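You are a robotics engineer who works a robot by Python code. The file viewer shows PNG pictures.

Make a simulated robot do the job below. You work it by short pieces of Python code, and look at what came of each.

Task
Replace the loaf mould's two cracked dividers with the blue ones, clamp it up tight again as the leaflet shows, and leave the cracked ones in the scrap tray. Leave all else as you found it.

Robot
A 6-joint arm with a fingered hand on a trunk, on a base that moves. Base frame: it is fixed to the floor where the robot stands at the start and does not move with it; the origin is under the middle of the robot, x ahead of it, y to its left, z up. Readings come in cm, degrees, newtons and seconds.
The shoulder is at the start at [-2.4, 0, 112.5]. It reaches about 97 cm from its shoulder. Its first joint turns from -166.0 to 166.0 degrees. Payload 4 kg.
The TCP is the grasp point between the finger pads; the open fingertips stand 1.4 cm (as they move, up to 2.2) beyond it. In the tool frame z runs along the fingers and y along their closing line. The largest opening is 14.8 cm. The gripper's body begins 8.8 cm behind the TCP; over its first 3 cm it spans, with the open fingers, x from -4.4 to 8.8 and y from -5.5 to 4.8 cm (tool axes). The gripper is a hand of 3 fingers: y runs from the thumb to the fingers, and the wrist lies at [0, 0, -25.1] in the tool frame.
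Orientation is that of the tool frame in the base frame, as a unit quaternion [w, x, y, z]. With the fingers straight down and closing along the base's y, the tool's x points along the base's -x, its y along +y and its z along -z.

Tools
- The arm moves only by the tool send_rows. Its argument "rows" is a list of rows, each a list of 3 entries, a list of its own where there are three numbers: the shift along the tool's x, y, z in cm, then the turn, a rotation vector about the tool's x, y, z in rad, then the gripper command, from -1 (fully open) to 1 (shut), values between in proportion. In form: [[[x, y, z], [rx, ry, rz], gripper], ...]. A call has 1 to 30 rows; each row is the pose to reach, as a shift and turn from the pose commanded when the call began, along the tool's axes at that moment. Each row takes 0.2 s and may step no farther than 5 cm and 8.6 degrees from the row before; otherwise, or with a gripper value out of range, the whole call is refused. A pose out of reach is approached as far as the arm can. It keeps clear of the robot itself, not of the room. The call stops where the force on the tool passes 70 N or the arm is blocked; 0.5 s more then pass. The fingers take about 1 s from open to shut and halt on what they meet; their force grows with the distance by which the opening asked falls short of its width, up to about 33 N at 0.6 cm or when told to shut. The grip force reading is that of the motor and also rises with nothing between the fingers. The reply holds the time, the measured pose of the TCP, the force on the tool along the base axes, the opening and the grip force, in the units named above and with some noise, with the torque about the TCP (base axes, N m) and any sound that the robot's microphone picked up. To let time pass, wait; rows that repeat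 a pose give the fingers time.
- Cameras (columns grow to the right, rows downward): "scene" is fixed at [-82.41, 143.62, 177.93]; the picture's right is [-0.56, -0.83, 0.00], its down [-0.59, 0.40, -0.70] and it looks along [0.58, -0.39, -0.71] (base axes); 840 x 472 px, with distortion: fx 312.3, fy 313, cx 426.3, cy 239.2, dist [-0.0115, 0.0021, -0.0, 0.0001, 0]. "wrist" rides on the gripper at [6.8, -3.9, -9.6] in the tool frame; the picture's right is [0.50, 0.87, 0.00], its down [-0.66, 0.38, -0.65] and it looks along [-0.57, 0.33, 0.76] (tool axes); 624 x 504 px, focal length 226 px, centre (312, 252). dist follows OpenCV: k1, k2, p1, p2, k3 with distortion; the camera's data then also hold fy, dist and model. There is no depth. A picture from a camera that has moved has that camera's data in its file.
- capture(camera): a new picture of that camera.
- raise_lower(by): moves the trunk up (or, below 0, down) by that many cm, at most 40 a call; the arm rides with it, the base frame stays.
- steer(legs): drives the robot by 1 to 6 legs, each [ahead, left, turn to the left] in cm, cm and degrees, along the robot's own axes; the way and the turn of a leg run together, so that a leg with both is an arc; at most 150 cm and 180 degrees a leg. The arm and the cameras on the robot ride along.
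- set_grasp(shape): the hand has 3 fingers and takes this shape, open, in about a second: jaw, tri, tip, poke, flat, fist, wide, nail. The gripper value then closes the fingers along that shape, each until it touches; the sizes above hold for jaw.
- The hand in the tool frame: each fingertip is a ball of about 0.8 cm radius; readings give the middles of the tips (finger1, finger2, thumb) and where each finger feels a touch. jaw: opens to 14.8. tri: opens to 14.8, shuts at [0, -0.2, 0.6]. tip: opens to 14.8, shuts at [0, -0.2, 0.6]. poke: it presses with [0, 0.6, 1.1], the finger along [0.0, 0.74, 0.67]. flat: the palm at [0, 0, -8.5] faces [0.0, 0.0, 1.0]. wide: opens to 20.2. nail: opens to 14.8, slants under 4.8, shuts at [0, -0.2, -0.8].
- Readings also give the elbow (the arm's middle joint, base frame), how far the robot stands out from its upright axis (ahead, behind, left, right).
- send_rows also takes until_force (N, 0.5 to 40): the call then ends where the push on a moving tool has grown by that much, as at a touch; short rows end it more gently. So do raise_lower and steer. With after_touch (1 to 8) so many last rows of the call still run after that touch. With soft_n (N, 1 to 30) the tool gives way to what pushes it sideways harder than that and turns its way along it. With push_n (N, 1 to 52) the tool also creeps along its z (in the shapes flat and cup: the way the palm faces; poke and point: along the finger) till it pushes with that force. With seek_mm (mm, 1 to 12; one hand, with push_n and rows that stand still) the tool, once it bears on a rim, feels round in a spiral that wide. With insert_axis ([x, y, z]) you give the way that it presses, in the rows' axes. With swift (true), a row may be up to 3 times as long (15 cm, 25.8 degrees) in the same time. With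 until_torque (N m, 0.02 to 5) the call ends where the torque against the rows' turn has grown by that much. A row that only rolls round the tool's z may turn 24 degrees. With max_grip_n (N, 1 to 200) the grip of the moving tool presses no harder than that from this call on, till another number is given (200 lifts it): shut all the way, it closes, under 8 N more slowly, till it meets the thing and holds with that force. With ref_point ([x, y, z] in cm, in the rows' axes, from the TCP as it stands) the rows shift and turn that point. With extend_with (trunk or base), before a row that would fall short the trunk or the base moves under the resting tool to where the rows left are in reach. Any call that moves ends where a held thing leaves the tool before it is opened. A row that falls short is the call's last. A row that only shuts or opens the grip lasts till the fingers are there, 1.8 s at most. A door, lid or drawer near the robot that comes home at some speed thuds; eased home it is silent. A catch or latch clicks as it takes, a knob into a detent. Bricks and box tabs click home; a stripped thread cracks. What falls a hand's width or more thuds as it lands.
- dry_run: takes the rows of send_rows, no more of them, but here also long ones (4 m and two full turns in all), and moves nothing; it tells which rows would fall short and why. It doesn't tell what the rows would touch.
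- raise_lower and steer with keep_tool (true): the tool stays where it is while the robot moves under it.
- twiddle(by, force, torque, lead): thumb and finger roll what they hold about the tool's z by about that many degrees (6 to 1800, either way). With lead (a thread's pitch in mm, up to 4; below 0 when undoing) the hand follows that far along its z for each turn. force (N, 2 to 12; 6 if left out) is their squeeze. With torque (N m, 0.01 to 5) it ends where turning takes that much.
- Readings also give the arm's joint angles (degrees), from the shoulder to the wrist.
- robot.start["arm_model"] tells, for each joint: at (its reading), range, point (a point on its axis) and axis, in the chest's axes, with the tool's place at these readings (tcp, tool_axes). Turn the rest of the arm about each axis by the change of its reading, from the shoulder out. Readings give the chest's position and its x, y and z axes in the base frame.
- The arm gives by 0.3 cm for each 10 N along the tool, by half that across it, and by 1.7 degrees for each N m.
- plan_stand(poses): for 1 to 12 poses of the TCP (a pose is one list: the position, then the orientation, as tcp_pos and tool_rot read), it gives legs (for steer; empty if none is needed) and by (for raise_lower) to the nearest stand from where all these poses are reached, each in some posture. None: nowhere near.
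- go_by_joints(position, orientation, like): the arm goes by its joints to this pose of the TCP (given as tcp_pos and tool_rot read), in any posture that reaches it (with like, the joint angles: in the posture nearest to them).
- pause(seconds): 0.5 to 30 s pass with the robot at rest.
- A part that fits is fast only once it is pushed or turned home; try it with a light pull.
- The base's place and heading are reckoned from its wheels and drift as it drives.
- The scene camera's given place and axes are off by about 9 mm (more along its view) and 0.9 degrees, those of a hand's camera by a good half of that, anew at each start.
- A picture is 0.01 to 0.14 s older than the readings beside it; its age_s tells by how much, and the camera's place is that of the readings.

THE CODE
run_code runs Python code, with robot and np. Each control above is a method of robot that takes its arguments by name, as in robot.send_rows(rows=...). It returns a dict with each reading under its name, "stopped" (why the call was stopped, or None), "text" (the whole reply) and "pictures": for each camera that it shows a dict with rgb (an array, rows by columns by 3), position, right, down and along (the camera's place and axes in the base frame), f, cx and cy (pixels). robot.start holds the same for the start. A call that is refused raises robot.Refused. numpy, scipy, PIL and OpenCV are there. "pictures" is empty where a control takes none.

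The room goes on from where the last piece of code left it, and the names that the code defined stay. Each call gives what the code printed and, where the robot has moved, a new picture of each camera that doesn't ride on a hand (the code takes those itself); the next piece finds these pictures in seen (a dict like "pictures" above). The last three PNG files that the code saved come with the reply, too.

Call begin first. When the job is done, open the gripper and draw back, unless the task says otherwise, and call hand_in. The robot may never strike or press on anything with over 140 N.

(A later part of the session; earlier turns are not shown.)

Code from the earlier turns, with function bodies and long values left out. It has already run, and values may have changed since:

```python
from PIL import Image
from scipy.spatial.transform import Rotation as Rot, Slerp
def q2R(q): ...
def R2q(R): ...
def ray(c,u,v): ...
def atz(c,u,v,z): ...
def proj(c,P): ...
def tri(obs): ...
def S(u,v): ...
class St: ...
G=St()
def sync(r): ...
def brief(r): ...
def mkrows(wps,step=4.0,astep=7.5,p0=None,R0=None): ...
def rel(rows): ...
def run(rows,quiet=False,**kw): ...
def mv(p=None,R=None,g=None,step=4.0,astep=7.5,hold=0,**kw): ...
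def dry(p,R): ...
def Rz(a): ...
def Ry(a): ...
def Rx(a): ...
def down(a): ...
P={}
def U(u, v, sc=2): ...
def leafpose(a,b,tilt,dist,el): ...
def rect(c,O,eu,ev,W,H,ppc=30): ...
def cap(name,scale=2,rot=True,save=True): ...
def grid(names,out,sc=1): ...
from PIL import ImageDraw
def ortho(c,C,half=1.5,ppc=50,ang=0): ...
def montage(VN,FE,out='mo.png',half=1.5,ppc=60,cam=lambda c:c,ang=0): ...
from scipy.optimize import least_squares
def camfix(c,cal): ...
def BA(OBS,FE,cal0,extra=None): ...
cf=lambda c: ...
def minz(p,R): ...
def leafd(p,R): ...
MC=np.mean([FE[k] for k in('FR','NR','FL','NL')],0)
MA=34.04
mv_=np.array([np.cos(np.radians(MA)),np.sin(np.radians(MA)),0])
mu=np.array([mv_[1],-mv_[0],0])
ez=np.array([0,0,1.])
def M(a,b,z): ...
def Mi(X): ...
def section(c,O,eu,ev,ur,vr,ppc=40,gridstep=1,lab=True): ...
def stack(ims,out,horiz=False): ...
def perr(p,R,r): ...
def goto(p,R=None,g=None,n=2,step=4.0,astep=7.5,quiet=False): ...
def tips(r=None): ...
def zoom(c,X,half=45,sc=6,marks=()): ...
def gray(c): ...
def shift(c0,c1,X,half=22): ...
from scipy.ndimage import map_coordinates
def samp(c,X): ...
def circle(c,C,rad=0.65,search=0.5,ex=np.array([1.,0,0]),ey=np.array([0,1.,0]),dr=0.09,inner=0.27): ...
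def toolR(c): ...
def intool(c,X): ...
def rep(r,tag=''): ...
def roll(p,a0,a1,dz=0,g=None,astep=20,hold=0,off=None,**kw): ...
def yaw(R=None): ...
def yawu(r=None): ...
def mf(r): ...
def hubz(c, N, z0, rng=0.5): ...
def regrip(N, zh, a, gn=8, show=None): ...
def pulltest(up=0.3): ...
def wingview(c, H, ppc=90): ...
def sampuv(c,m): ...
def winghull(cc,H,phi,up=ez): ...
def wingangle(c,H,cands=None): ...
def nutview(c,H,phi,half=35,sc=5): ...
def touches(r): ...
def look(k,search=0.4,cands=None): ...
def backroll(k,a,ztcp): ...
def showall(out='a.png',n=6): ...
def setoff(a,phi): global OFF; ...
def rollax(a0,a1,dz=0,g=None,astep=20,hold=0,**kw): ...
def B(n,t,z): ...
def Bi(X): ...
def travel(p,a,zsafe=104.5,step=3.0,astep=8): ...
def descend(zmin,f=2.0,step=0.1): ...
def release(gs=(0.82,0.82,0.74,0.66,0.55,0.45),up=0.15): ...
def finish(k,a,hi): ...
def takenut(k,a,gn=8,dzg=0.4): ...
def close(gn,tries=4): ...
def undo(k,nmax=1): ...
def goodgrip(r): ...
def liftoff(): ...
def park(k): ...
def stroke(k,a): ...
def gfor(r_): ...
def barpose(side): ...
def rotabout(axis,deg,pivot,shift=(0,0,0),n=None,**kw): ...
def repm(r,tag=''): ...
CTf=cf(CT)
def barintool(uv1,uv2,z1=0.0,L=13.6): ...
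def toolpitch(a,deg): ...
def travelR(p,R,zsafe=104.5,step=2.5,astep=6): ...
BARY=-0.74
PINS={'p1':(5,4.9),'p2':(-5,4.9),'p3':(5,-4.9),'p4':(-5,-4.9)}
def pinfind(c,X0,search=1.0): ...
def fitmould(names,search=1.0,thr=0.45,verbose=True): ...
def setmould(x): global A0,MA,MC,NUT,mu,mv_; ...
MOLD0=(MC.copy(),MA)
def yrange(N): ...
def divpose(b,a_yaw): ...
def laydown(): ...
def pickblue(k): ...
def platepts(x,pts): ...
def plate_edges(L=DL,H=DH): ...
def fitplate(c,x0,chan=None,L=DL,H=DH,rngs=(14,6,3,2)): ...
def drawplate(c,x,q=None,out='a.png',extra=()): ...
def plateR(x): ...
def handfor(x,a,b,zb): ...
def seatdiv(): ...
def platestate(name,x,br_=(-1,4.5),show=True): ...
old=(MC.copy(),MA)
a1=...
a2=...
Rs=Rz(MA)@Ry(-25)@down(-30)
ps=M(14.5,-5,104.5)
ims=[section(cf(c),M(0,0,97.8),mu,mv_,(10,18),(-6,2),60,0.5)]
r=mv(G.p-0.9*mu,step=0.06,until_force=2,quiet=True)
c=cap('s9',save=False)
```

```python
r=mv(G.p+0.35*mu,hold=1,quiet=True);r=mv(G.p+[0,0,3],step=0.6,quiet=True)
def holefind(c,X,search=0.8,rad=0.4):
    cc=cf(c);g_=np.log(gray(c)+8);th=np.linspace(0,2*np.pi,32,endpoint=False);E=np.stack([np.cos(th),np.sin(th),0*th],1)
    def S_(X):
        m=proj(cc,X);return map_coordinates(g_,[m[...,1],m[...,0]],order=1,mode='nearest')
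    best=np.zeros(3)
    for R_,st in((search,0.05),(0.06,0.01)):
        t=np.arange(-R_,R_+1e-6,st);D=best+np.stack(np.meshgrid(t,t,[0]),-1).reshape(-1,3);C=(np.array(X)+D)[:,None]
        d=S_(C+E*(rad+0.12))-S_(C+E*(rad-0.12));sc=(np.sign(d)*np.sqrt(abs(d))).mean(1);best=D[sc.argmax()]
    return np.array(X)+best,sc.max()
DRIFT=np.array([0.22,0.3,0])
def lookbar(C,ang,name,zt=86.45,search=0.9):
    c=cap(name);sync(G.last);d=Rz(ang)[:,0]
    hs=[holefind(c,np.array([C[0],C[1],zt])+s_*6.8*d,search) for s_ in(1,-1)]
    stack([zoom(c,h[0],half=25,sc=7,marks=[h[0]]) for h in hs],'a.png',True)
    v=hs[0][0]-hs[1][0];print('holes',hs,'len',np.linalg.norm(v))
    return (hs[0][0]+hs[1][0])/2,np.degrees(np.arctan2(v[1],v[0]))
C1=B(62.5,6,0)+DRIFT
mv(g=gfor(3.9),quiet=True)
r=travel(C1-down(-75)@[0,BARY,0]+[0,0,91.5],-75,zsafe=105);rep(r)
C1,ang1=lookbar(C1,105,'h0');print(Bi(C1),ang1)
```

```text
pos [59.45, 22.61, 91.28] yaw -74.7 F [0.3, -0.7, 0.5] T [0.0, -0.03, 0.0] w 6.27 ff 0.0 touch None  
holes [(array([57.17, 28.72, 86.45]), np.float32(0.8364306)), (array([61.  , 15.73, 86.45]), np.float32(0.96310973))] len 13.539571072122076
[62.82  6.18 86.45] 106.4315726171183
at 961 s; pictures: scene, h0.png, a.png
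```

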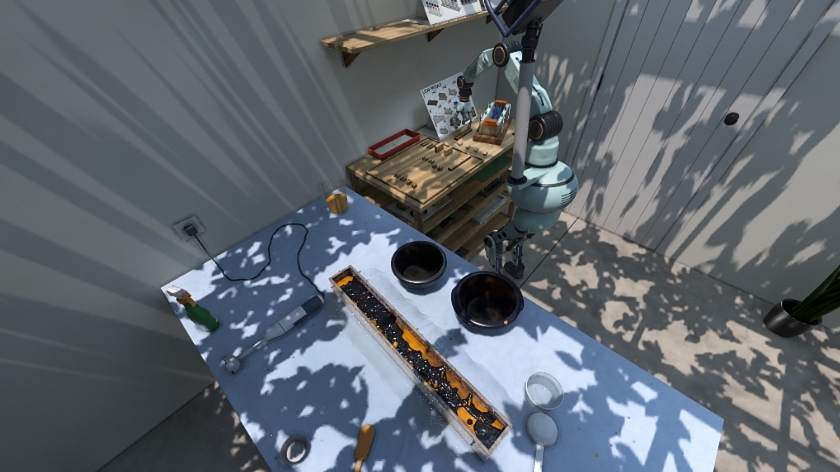

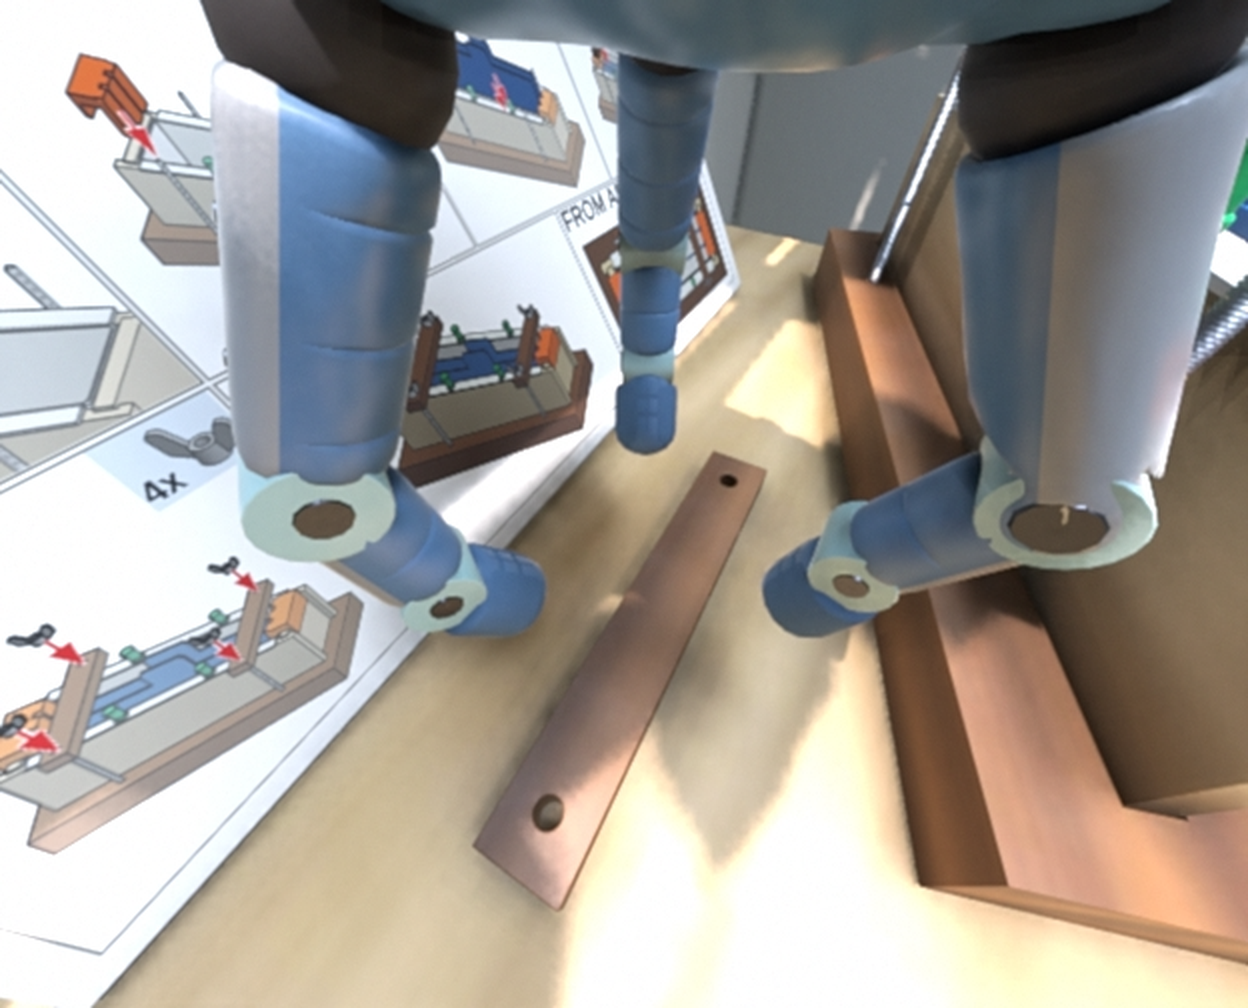

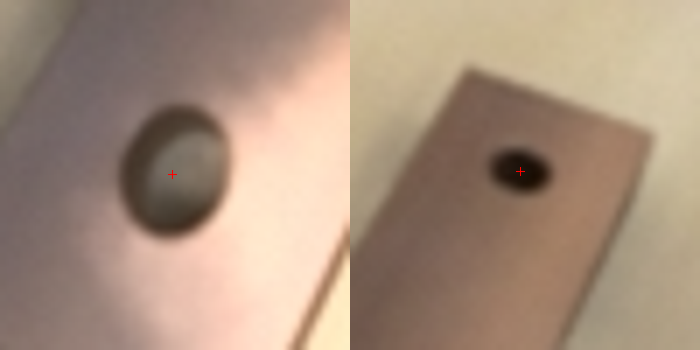

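```python
import inspect
print(G['p'],G['g'],yawu() if callable(yawu) else None)
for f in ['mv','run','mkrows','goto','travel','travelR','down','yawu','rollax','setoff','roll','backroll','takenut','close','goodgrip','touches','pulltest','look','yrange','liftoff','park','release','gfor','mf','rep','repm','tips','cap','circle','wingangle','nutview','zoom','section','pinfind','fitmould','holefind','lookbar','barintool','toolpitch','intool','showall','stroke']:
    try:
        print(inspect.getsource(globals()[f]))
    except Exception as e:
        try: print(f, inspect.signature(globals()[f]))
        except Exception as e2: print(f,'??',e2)
```

```text
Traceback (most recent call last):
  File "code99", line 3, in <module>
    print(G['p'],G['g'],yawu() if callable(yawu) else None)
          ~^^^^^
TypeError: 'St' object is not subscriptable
at 961 s; pictures: none, as the robot has not moved
```

```python
import inspect
print(G.p,G.g,yawu())
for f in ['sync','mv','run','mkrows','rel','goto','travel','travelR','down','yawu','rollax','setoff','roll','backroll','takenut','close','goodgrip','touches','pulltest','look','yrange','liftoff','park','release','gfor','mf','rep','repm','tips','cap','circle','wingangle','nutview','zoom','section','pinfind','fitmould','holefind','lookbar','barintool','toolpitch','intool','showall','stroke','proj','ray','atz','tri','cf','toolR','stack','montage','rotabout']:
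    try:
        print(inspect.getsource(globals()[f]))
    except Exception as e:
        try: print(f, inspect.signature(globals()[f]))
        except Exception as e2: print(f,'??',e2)
```

```text
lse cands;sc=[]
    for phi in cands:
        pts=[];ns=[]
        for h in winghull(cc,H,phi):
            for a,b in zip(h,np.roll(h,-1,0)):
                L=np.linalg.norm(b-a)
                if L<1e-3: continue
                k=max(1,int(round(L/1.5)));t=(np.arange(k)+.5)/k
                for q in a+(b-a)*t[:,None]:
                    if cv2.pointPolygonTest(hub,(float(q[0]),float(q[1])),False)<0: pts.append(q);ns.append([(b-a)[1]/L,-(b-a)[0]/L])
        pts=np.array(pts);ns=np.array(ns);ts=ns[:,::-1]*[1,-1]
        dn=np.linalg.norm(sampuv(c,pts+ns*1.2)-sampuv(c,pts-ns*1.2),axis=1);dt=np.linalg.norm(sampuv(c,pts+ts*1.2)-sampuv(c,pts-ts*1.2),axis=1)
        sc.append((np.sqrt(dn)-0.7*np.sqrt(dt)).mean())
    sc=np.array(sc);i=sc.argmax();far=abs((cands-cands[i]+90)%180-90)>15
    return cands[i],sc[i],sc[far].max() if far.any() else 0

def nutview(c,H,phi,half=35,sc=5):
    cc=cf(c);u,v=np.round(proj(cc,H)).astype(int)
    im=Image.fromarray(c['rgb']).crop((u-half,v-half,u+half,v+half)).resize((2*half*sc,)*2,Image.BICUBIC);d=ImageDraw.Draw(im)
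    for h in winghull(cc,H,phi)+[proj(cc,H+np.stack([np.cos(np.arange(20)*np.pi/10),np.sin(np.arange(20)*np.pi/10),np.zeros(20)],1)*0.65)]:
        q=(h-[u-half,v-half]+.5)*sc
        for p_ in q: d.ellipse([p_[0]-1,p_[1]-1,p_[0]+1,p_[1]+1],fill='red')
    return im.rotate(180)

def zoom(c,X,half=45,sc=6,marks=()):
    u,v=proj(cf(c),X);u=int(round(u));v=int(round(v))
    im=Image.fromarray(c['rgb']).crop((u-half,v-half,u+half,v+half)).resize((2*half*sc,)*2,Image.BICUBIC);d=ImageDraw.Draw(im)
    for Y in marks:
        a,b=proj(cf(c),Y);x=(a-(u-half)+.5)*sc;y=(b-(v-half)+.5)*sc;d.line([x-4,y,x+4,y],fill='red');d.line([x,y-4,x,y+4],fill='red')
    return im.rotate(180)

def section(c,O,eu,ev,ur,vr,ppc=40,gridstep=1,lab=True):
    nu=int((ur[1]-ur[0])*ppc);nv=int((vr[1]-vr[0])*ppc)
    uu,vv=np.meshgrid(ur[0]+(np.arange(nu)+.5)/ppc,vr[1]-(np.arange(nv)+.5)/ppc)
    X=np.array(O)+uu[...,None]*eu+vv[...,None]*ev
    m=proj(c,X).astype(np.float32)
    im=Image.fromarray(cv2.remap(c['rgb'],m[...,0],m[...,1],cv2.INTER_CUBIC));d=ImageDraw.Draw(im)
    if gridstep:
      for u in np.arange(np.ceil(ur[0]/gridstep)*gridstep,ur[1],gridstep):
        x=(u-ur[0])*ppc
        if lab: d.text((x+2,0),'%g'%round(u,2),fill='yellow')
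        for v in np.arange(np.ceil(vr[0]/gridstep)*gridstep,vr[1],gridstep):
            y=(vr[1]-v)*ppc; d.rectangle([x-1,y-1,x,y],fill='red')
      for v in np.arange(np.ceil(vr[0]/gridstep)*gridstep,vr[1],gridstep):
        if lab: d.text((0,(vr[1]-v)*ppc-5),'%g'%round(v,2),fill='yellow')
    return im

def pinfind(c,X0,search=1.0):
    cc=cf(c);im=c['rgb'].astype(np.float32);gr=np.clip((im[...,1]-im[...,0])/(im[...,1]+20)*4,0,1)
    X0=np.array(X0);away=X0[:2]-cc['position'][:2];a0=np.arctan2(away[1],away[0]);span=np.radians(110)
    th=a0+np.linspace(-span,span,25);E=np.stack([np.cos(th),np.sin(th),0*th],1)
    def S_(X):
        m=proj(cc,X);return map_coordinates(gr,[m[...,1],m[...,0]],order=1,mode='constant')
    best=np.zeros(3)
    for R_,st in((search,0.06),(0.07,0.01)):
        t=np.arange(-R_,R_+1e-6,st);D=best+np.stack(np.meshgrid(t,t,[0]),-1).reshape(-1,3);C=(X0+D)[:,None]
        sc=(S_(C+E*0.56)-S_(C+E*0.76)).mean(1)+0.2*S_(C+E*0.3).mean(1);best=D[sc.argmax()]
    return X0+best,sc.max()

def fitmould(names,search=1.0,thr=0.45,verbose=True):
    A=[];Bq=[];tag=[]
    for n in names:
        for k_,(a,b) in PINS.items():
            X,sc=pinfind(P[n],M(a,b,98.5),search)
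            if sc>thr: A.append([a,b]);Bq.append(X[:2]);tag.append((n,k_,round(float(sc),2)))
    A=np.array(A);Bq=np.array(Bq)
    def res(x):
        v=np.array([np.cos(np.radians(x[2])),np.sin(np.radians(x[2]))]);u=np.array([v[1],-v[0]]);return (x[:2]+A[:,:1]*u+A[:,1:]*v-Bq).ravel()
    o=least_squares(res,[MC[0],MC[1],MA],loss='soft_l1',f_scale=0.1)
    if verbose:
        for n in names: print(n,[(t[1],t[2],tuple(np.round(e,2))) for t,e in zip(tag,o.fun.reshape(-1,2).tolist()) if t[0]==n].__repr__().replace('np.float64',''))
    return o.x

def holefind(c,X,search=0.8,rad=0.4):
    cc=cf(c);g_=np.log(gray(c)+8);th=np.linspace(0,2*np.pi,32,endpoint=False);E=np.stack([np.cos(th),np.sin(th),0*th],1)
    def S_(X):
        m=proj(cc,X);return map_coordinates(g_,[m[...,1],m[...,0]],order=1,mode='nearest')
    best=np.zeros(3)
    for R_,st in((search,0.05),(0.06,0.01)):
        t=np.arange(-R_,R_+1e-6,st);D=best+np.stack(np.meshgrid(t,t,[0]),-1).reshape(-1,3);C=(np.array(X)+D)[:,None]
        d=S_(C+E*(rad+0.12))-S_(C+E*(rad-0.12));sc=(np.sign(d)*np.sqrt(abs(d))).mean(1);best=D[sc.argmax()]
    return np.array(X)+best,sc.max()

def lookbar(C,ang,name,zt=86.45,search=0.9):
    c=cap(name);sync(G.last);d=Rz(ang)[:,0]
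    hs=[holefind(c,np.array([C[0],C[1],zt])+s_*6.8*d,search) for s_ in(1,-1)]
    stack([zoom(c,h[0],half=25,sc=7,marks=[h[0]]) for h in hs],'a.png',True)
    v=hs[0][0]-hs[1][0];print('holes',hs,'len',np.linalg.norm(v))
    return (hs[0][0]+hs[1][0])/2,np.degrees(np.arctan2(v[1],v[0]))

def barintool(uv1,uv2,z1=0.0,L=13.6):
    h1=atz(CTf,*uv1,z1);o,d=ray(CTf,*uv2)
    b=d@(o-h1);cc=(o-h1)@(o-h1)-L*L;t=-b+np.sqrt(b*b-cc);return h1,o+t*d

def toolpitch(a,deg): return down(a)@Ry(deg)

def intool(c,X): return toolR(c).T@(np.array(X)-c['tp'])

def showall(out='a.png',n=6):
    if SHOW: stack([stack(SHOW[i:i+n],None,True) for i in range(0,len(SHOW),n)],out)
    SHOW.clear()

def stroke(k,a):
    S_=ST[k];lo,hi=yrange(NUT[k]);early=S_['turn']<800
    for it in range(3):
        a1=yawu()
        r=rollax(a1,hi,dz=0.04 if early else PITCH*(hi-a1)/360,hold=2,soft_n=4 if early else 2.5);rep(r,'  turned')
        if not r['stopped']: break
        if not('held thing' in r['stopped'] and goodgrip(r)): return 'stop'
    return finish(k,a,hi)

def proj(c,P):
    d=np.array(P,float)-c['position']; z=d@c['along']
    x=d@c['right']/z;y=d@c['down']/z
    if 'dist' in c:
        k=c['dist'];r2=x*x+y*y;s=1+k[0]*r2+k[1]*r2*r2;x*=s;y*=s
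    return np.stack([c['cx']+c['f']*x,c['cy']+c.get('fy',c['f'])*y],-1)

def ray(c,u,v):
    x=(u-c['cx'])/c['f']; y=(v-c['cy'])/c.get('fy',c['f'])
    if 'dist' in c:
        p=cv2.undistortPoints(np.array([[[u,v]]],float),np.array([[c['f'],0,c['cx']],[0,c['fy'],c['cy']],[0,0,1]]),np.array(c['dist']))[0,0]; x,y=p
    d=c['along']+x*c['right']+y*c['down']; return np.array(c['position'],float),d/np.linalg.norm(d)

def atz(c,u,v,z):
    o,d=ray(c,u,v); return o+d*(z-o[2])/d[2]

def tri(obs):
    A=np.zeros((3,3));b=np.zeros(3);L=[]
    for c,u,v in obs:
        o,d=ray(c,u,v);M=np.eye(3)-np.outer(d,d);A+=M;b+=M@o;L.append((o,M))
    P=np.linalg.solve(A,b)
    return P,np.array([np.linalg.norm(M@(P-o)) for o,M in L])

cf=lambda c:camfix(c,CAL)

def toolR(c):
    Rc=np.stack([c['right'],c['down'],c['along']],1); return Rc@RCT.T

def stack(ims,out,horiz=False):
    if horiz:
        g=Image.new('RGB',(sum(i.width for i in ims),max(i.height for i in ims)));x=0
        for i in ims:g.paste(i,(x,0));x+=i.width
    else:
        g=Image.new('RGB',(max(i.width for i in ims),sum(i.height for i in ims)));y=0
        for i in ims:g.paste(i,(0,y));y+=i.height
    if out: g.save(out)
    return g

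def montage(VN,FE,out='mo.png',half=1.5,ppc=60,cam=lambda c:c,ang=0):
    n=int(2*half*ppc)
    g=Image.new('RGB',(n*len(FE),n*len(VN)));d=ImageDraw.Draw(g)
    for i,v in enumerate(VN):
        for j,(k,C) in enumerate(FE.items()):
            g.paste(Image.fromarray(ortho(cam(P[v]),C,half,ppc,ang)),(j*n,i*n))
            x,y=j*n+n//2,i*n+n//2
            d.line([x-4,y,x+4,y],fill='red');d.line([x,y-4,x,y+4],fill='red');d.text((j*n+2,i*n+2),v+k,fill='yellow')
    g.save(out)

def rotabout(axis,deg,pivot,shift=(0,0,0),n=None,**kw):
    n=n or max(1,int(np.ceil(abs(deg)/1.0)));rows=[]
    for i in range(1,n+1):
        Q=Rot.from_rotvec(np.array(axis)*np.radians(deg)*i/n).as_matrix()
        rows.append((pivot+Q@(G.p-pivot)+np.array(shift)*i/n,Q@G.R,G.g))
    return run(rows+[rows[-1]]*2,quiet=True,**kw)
at 961 s; pictures: none, as the robot has not moved
```

```python
print(G.p,G.g,yawu())
```

```text
[59.47 22.61 91.3 ] 0.15257731958762888 -74.72484037961267
at 961 s; pictures: none, as the robot has not moved
```

```python
print(C1,ang1)
C1b,ang1b=lookbar(C1,ang1,'b1')
print(C1b,ang1b,G.p,tips())
```

```text
[59.08 22.23 86.45] 106.4315726171183
holes [(array([57.17, 28.72, 86.45]), np.float32(0.8452445)), (array([61.02, 15.72, 86.45]), np.float32(0.9669868))] len 13.552049468098959
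[59.09 22.22 86.45] 106.49136896908024 [59.48 22.61 91.3 ] ('r', array([3.98, 3.99, 4.01]), 'z', array([0.5 , 0.66, 0.58]))
at 962 s; pictures: scene, b1.png, a.png
```

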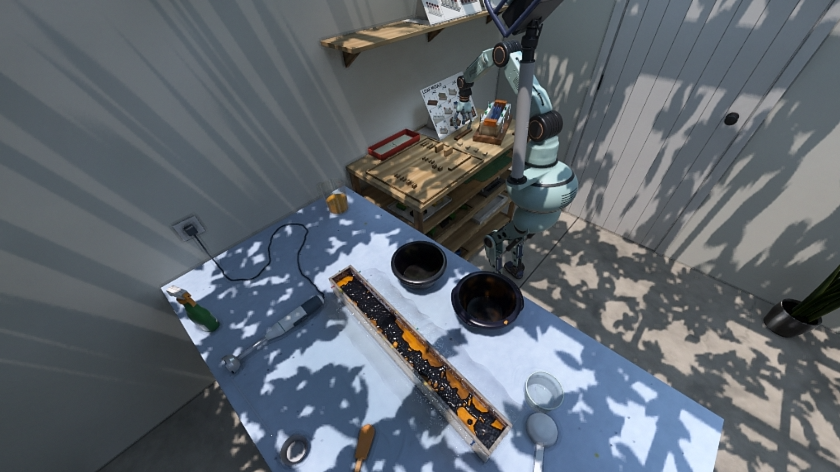

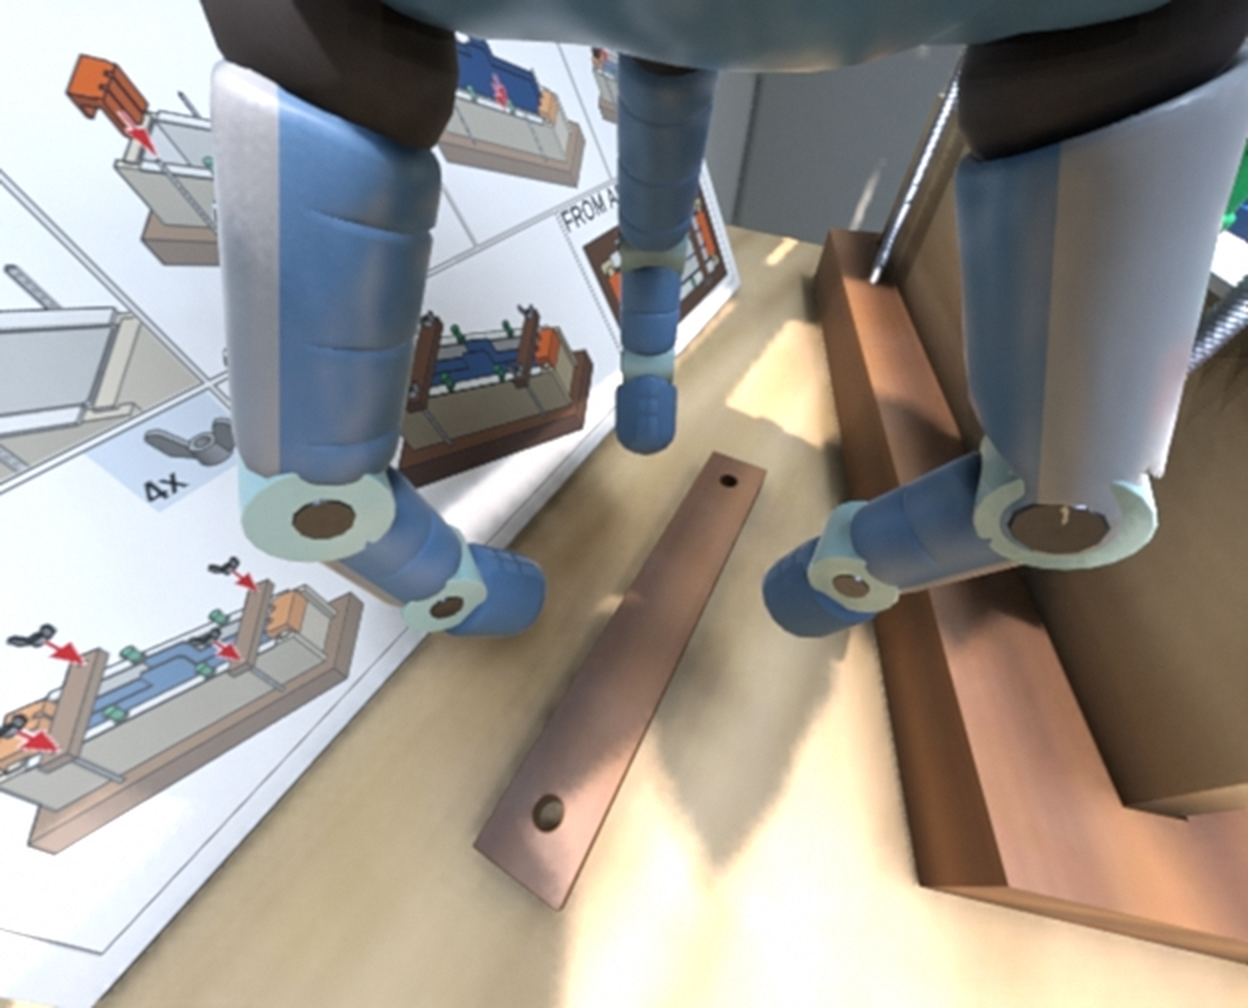

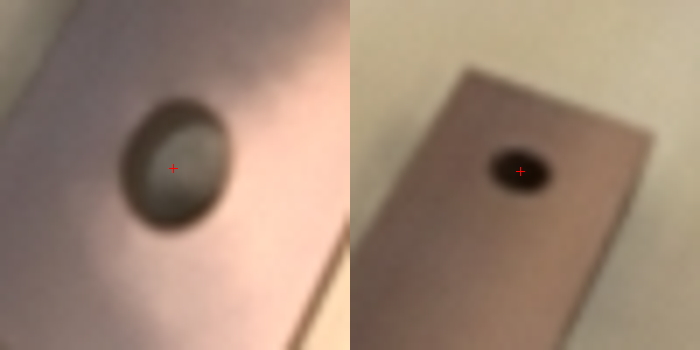

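```python
C1=C1b;ang1=ang1b;ya=ang1-180;R1=down(ya)
tp=C1-R1@np.array([0,BARY,0]);print(tp)
r=goto([tp[0],tp[1],88.5],R1,step=1.5)
r=mv([tp[0],tp[1],86.58],step=0.3,hold=2,until_force=4,quiet=True);rep(r,'low')
c=cap('b1low')
```

```text
[59.8  22.43 86.45]
goto err [-0.01  0.01  0.05] [-0.18  0.14 -0.09] F [-0.2, -0.6, 0.4] None
low pos [59.87, 22.42, 86.59] yaw -73.4 F [-0.06, 0.2, -0.09] T [-0.01, -0.01, 0.01] w 6.27 ff 0.1 touch None
at 967 s; pictures: scene, b1low.png
```

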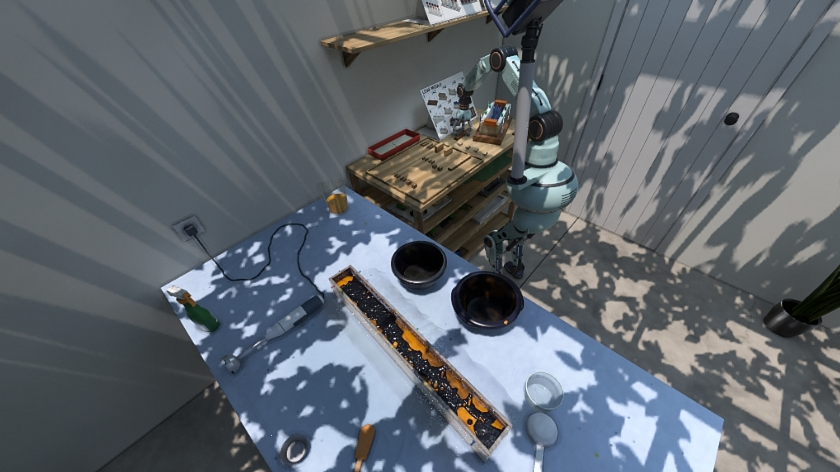

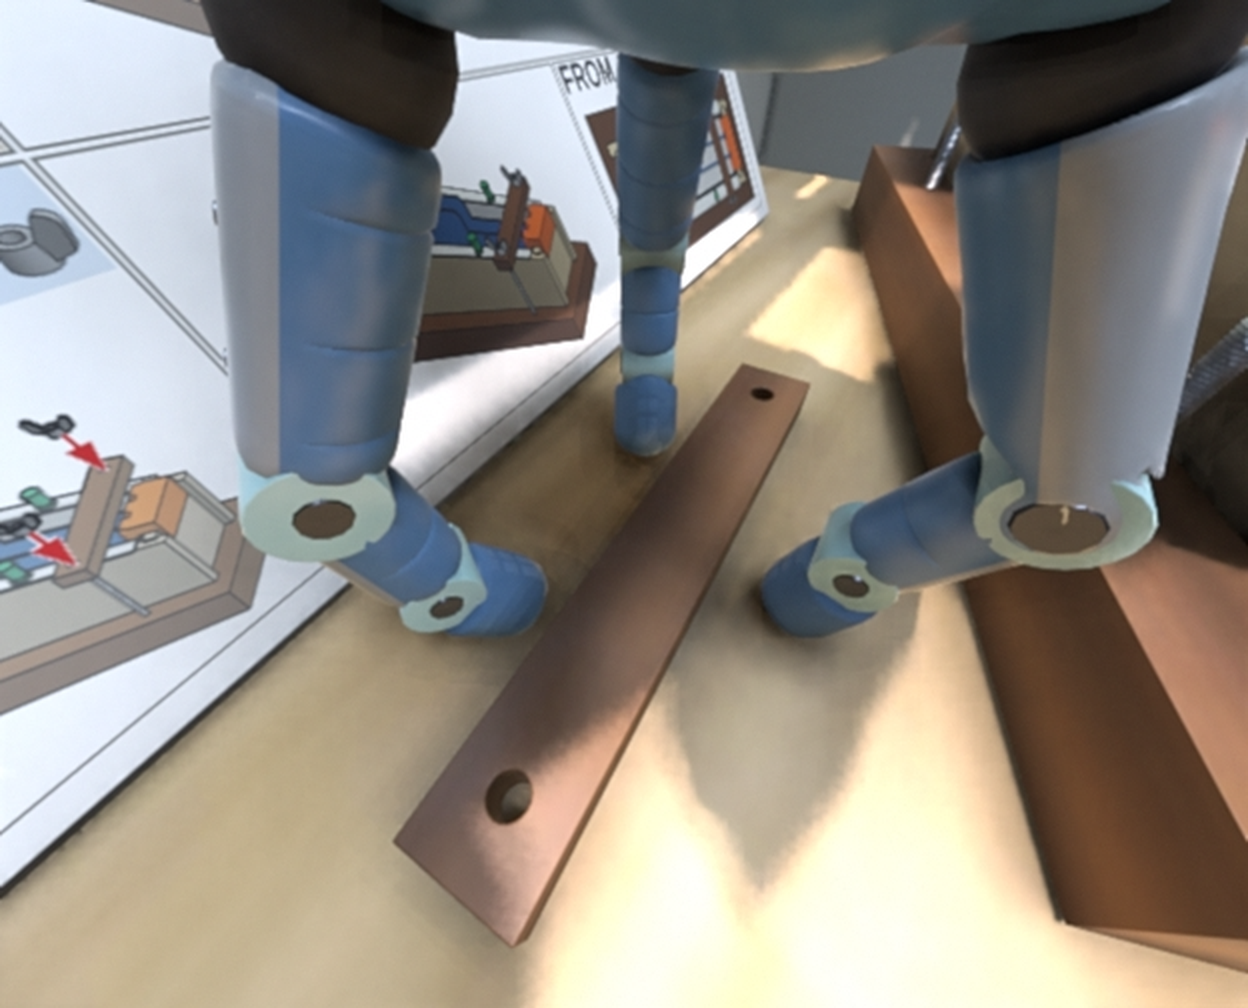

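```python
r=mv(g=1,hold=6,quiet=True,max_grip_n=14);rep(r,'grip');print(r['fingertips'])
r=mv(G.p+[0,0,2.0],step=0.4,hold=2,quiet=True,until_force=6);rep(r,'up');print(r['fingertips'])
c=cap('b1up')
```

```text
grip pos [59.88, 22.43, 86.58] yaw -73.4 F [-0.01, 0.11, -0.13] T [-0.02, -0.01, 0.02] w 2.88 ff 14.3 touch [[0.71, 0.51, 0.51], [-0.64, 0.49, 0.48], [0.01, -2.14, 0.6]]  
[[0.83, 0.99, 0.18], [-0.74, 0.97, 0.14], [0.01, -2.6, 0.62]]
up pos [59.88, 22.31, 88.54] yaw -73.4 F [-0.57, -0.13, -0.69] T [0.0, 0.01, -0.02] w 2.79 ff 14.3 touch [[0.72, 0.41, 0.46], [-0.74, 0.38, 0.53], [0.0, -2.22, 0.64]]  
[[0.83, 0.99, 0.18], [-0.74, 0.97, 0.14], [0.03, -2.71, 0.64]]
at 971 s; pictures: scene, b1up.png
```

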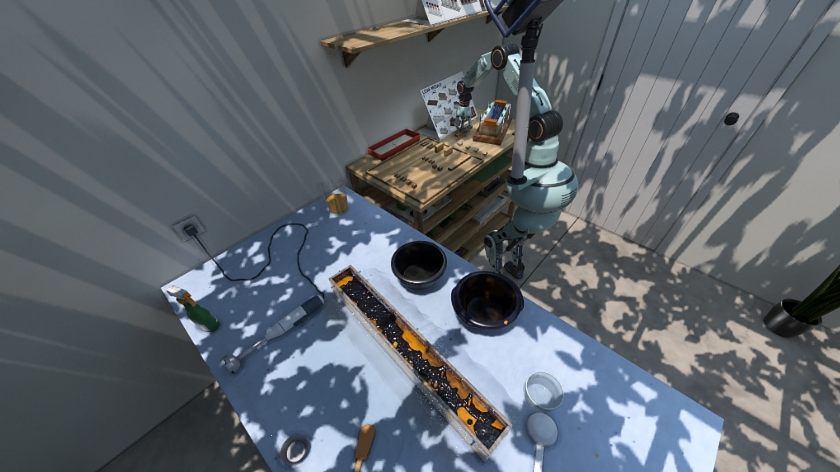

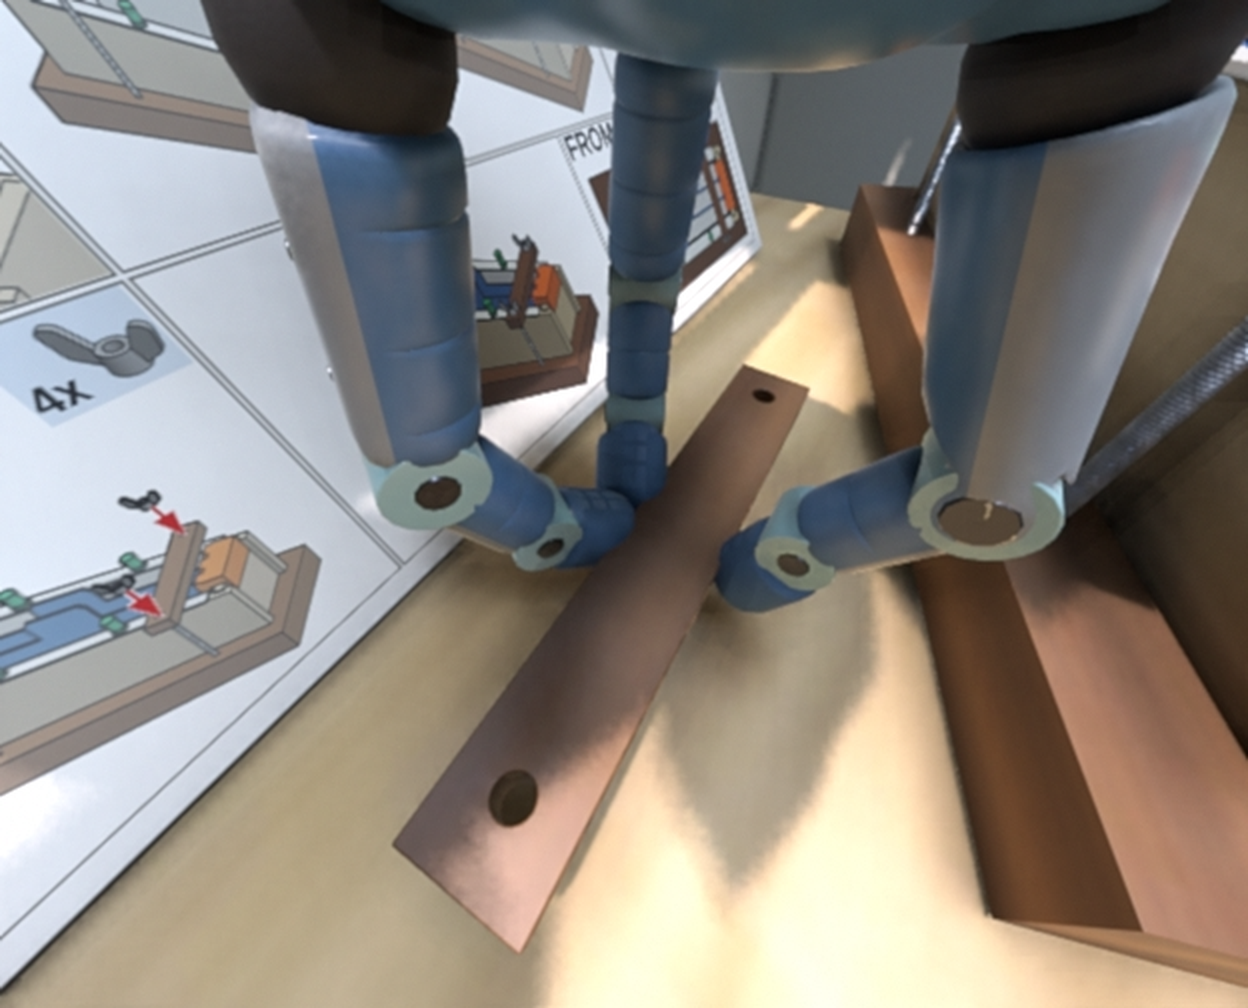

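```python
def barpts(L=16.4,W=2.6,HL=13.6,rad=0.4):
    pts=[];ns=[];tag=[]
    for sx in(1,-1):
        for y in np.linspace(-W/2+.2,W/2-.2,10): pts.append([sx*L/2,y,0]);ns.append([sx,0,0]);tag.append('e')
        for th in np.linspace(0,2*np.pi,24,endpoint=False):
            pts.append([sx*HL/2+rad*np.cos(th),rad*np.sin(th),0]);ns.append([-np.cos(th),-np.sin(th),0]);tag.append('h')
    for sy in(1,-1):
        for x in list(np.linspace(3,L/2-.2,20))+list(np.linspace(-L/2+.2,-3.5,12)): pts.append([x,sy*W/2,0]);ns.append([0,sy,0]);tag.append('s')
    return np.array(pts,float),np.array(ns,float),np.array(tag)
def barpose(x): return x[:3],Rot.from_rotvec(np.radians(x[3:6])).as_matrix()
def edgesnap(c,uv,nv,rng=2.5):
    t=np.arange(-rng,rng+1e-6,0.1)
    tv=nv[:,::-1]*[1,-1]
    prof=0
    for o in(-0.7,0,0.7):
        Q=uv[:,None]+nv[:,None]*t[None,:,None]+o*tv[:,None]
        prof=prof+np.log(sampuv(c,Q+nv[:,None]*0.7)+10)-np.log(sampuv(c,Q-nv[:,None]*0.7)+10)
    g=np.linalg.norm(prof,axis=-1)/3*np.exp(-0.5*(t/(1.5*rng))**2)
    i=g.argmax(1);return t[i],g.max(1)
def fitbar(c,x0,dims=(16.4,2.6,13.6,0.4),free=False,rngs=(4,2.5,1.5),cam=None,out='a.png'):
    cam=cam or CTf;x=np.array(list(x0)+list(dims),float)
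    def pr(x):
        p,R=barpose(x);X,N,tag=barpts(*x[6:]);a=proj(cam,p+X@R.T);return a,X,N,p,R
    for rng in rngs:
        a,X,N,p,R=pr(x);T=np.cross(N,[0,0,1.]);b=proj(cam,p+(X+T*0.01)@R.T)-a;b/=np.linalg.norm(b,axis=1)[:,None];nv=b[:,::-1]*[1,-1]
        t,w=edgesnap(c,a,nv,rng);tgt=a+nv*t[:,None];w=np.clip(w/0.25,0,1)
        def res(y):
            xx=np.concatenate([y,x[len(y):]]);e=((pr(xx)[0]-tgt)*nv).sum(1)*w
            return np.concatenate([e,[(xx[8]-13.6)*100]]) if free else e
        o=least_squares(res,x if free else x[:6],loss='soft_l1',f_scale=0.3);x[:len(o.x)]=o.x
    a=pr(x)[0];ims=[]
    for sx in(1,-1):
        p,R=barpose(x);u,v=np.round(proj(cam,p+R@[sx*6.8,0,0])).astype(int);half=50 if sx>0 else 30;sc=6 if sx>0 else 10
        im=Image.fromarray(c['rgb']).crop((u-half,v-half,u+half,v+half)).resize((2*half*sc,)*2,Image.BICUBIC);d=ImageDraw.Draw(im)
        for q in (a-[u-half,v-half]+.5)*sc: d.ellipse([q[0]-1,q[1]-1,q[0]+1,q[1]+1],fill='red')
        ims.append(im.rotate(180))
    if out: stack(ims,out,True)
    print('bar fit',np.round(x,2),'rms %.2f'%np.sqrt(np.mean(o.fun**2)))
    return x
xl=fitbar(P['b1low'],[0,-0.7,0.13,0,0,0],free=True,out='b.png')
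xu=fitbar(P['b1up'],[0,-0.8,0.13,0,0,0],dims=xl[6:])
```

```text
bar fit [ 0.11 -0.77  0.29  1.52 -0.8   0.52 16.43  2.64 13.6   0.4 ] rms 0.57
bar fit [ 0.1  -0.87  0.09  3.9   1.45 -0.23 16.43  2.64 13.6   0.4 ] rms 0.54
at 971 s; pictures: b.png, a.png
```

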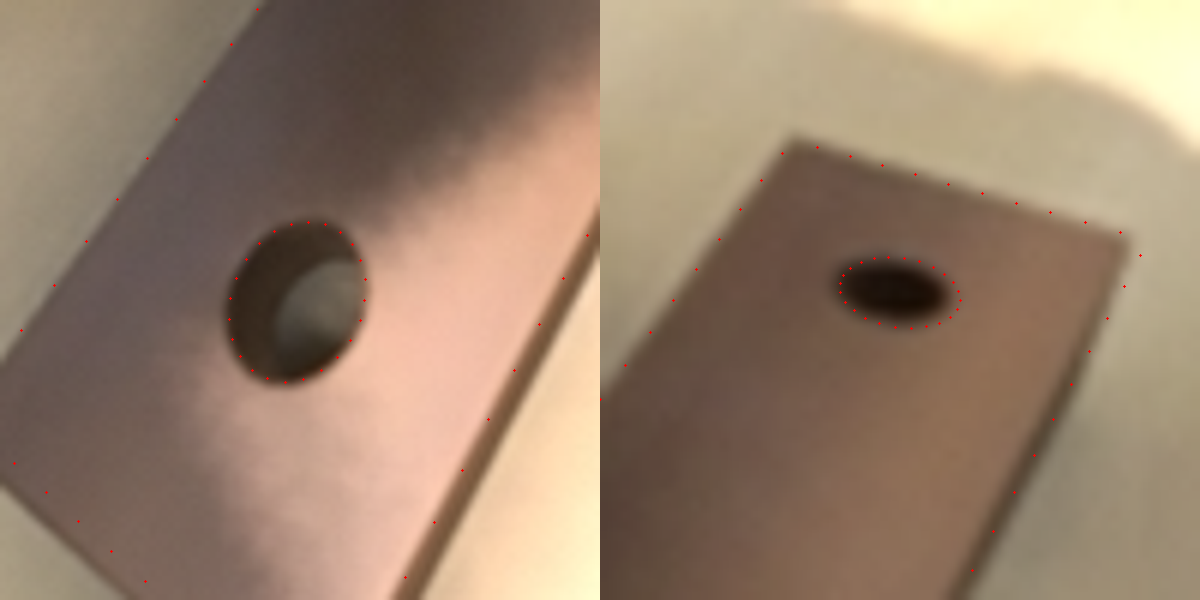

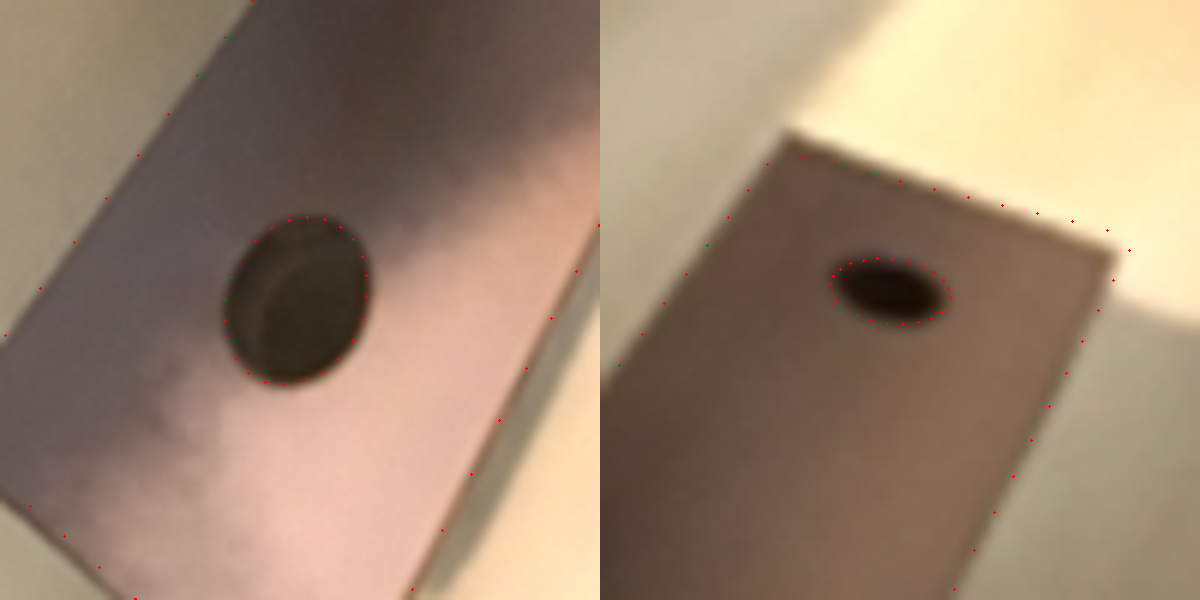

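```python
def barpts(L=16.4,W=2.6,HL=13.6,rad=0.4):
    pts=[];ns=[];tag=[]
    for sx in(1,-1):
        for y in np.linspace(-W/2+.2,W/2-.3,10): pts.append([sx*L/2,y,0]);ns.append([sx,0,0]);tag.append('e')
        for th in np.linspace(0,2*np.pi,24,endpoint=False):
            pts.append([sx*HL/2+rad*np.cos(th),rad*np.sin(th),0]);ns.append([-np.cos(th),-np.sin(th),0]);tag.append('h')
    for sy in SIDES:
        for x in list(np.linspace(3,L/2-.2,20))+list(np.linspace(-L/2+.2,-3.5,12)): pts.append([x,sy*W/2,0]);ns.append([0,sy,0]);tag.append('s')
    return np.array(pts,float),np.array(ns,float),np.array(tag)
SIDES=(1,)
xl=fitbar(P['b1low'],[0,-0.7,0.13,0,0,0],free=True,out='b.png')
xu=fitbar(P['b1up'],[0,-0.8,0.13,3,0,0],dims=xl[6:],out=None)
SIDES=(1,-1)
xu2=fitbar(P['b1up'],[0,-0.8,0.13,3,0,0],dims=xl[6:],out=None)
sync(G.last)
r=mv([G.p[0]-0.5,G.p[1],95],step=1.5,quiet=True)
T=M(-10+0.87,0,103.5)
r=travel(T,MA,step=1.5,astep=5);rep(r,'over');print(r['fingertips'],r['joint angles'])
c=cap('b1o')
```

```text
bar fit [ 0.11 -0.8  -0.01  0.9   1.4  -0.39 16.44  2.47 13.6   0.38] rms 0.41
bar fit [ 0.1  -0.89 -0.06 -2.89  2.58 -0.58 16.44  2.47 13.6   0.38] rms 0.37
bar fit [ 0.1  -0.91 -0.06 -4.06  2.51 -0.36 16.44  2.47 13.6   0.38] rms 0.51
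over pos [47.55, 10.29, 103.4] yaw 33.8 F [0.29, -0.3, -0.62] T [-0.02, -0.02, 0.01] w 2.8 ff 14.1 touch [[0.72, 0.47, 0.58], [-0.47, 0.48, 0.46], [0.05, -2.2, 0.62]]  
[[0.69, 0.99, 0.13], [-0.57, 1.07, 0.28], [-0.01, -2.72, 0.52]] [17.5, 14.9, 0.0, 104.2, 3.1, 53.5, -142.7]
at 980 s; pictures: scene, b.png, b1o.png
```

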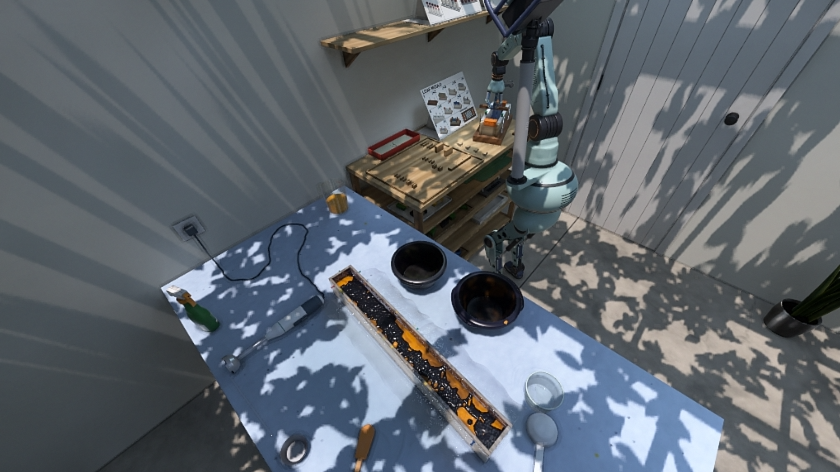

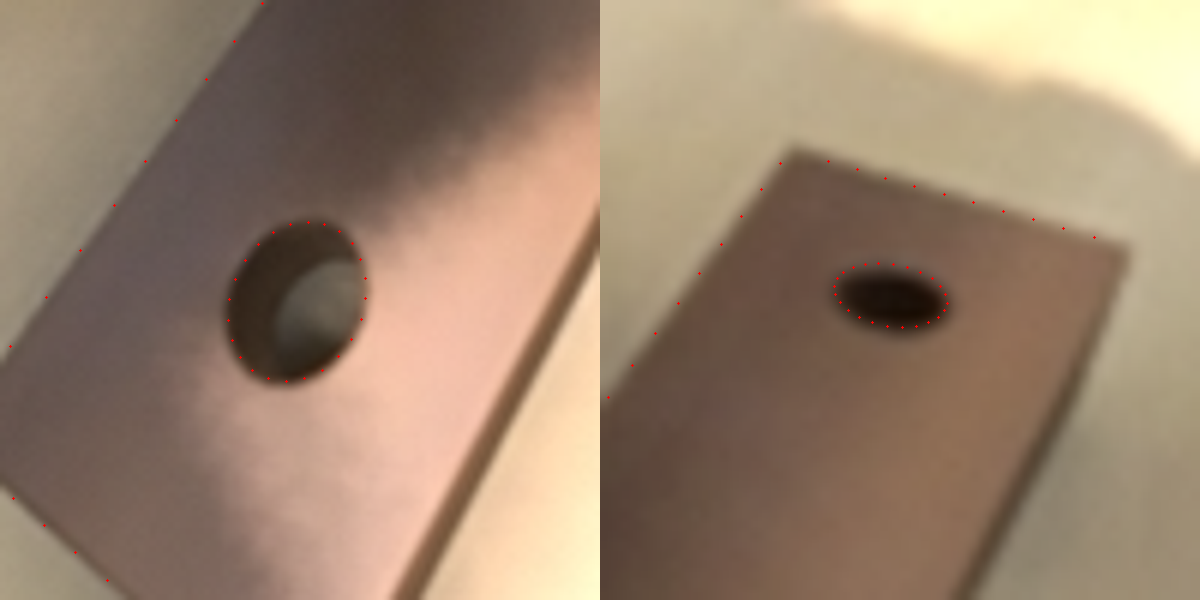

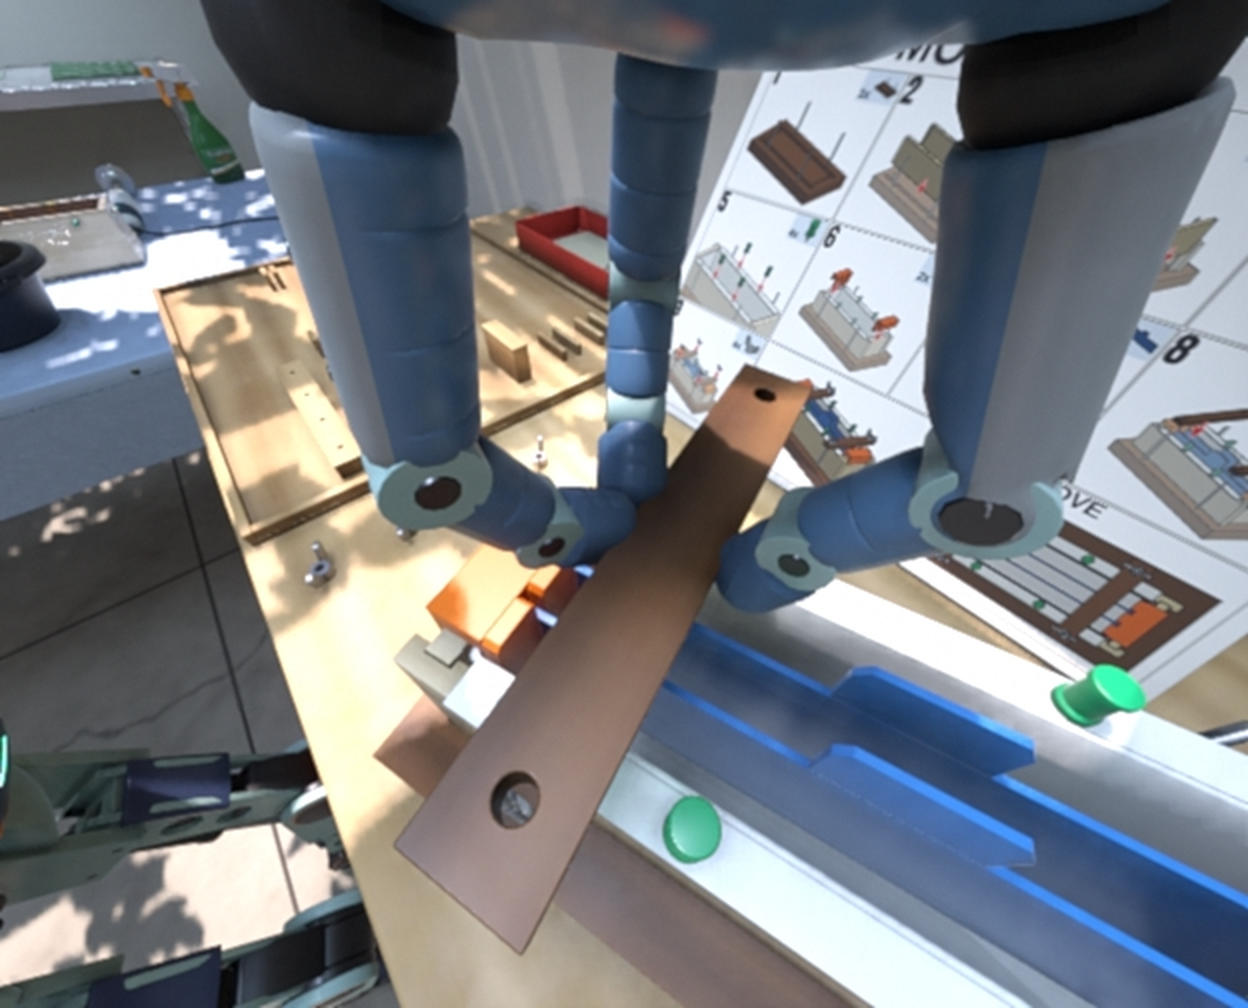

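```python
c=P['b1o'];cc=cf(c)
for k_,(a,b) in PINS.items():
    X,sc=pinfind(c,M(a,b,98.5),0.6);print(k_,Mi(X),sc)
SIDES=(1,-1)
xo=fitbar(c,[0.1,-0.89,0.05,-3,1.5,0],dims=(16.4,2.5,13.6,0.4),out=None)
xo2=fitbar(c,[0.1,-0.89,0.05,-3,1.5,0],dims=(16.4,2.5,13.6,0.4),free=True,out=None)
def ring(C,R,rad,n=24): 
    th=np.linspace(0,2*np.pi,n,endpoint=False);return C+rad*(np.cos(th)[:,None]*R[:,0]+np.sin(th)[:,None]*R[:,1])
def holeview(c,x,studs=(),half=20,sc=14,sx=1,gain=1.0):
    p,R=barpose(x);H=p+R@[sx*6.8,0,0];u,v=np.round(proj(CTf,H)).astype(int)
    a=np.clip(c['rgb'].astype(float)*gain,0,255).astype(np.uint8)
    im=Image.fromarray(a).crop((u-half,v-half,u+half,v+half)).resize((2*half*sc,)*2,Image.BICUBIC);d=ImageDraw.Draw(im)
    def dots(uv,col):
        for q in (np.atleast_2d(uv)-[u-half,v-half]+.5)*sc: d.ellipse([q[0]-1.2,q[1]-1.2,q[0]+1.2,q[1]+1.2],fill=col)
    dots(proj(CTf,ring(H,R,0.4)),'red');dots(proj(CTf,ring(H+R[:,2]*1.45,R,0.4)),'yellow')
    for S_ in studs: dots(proj(cf(c),ring(S_,np.eye(3),0.3,12)),'cyan');dots(proj(cf(c),S_),'cyan')
    return im.rotate(180)
stack([holeview(P['b1low'],[0.11,-0.77,0.1,0,0.5,0],gain=1.4),holeview(c,xo,[M(-10,-6.8,98.95)],gain=1.4)],'a.png',True)
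```

```text
p1 [ 5.11  5.08 98.5 ] 0.9838045
p2 [-4.12  5.1  98.5 ] 0.25205296
p3 [ 5.18 -5.83 98.5 ] 0.0
p4 [-4.97 -4.87 98.5 ] 0.80149436
bar fit [ 0.12 -0.96 -0.13 -0.7   2.47 -0.49 16.4   2.5  13.6   0.4 ] rms 0.62
bar fit [ 0.11 -0.95 -0.06 -3.42  2.23 -0.37 16.46  2.49 13.6   0.39] rms 0.52
at 980 s; pictures: a.png
```

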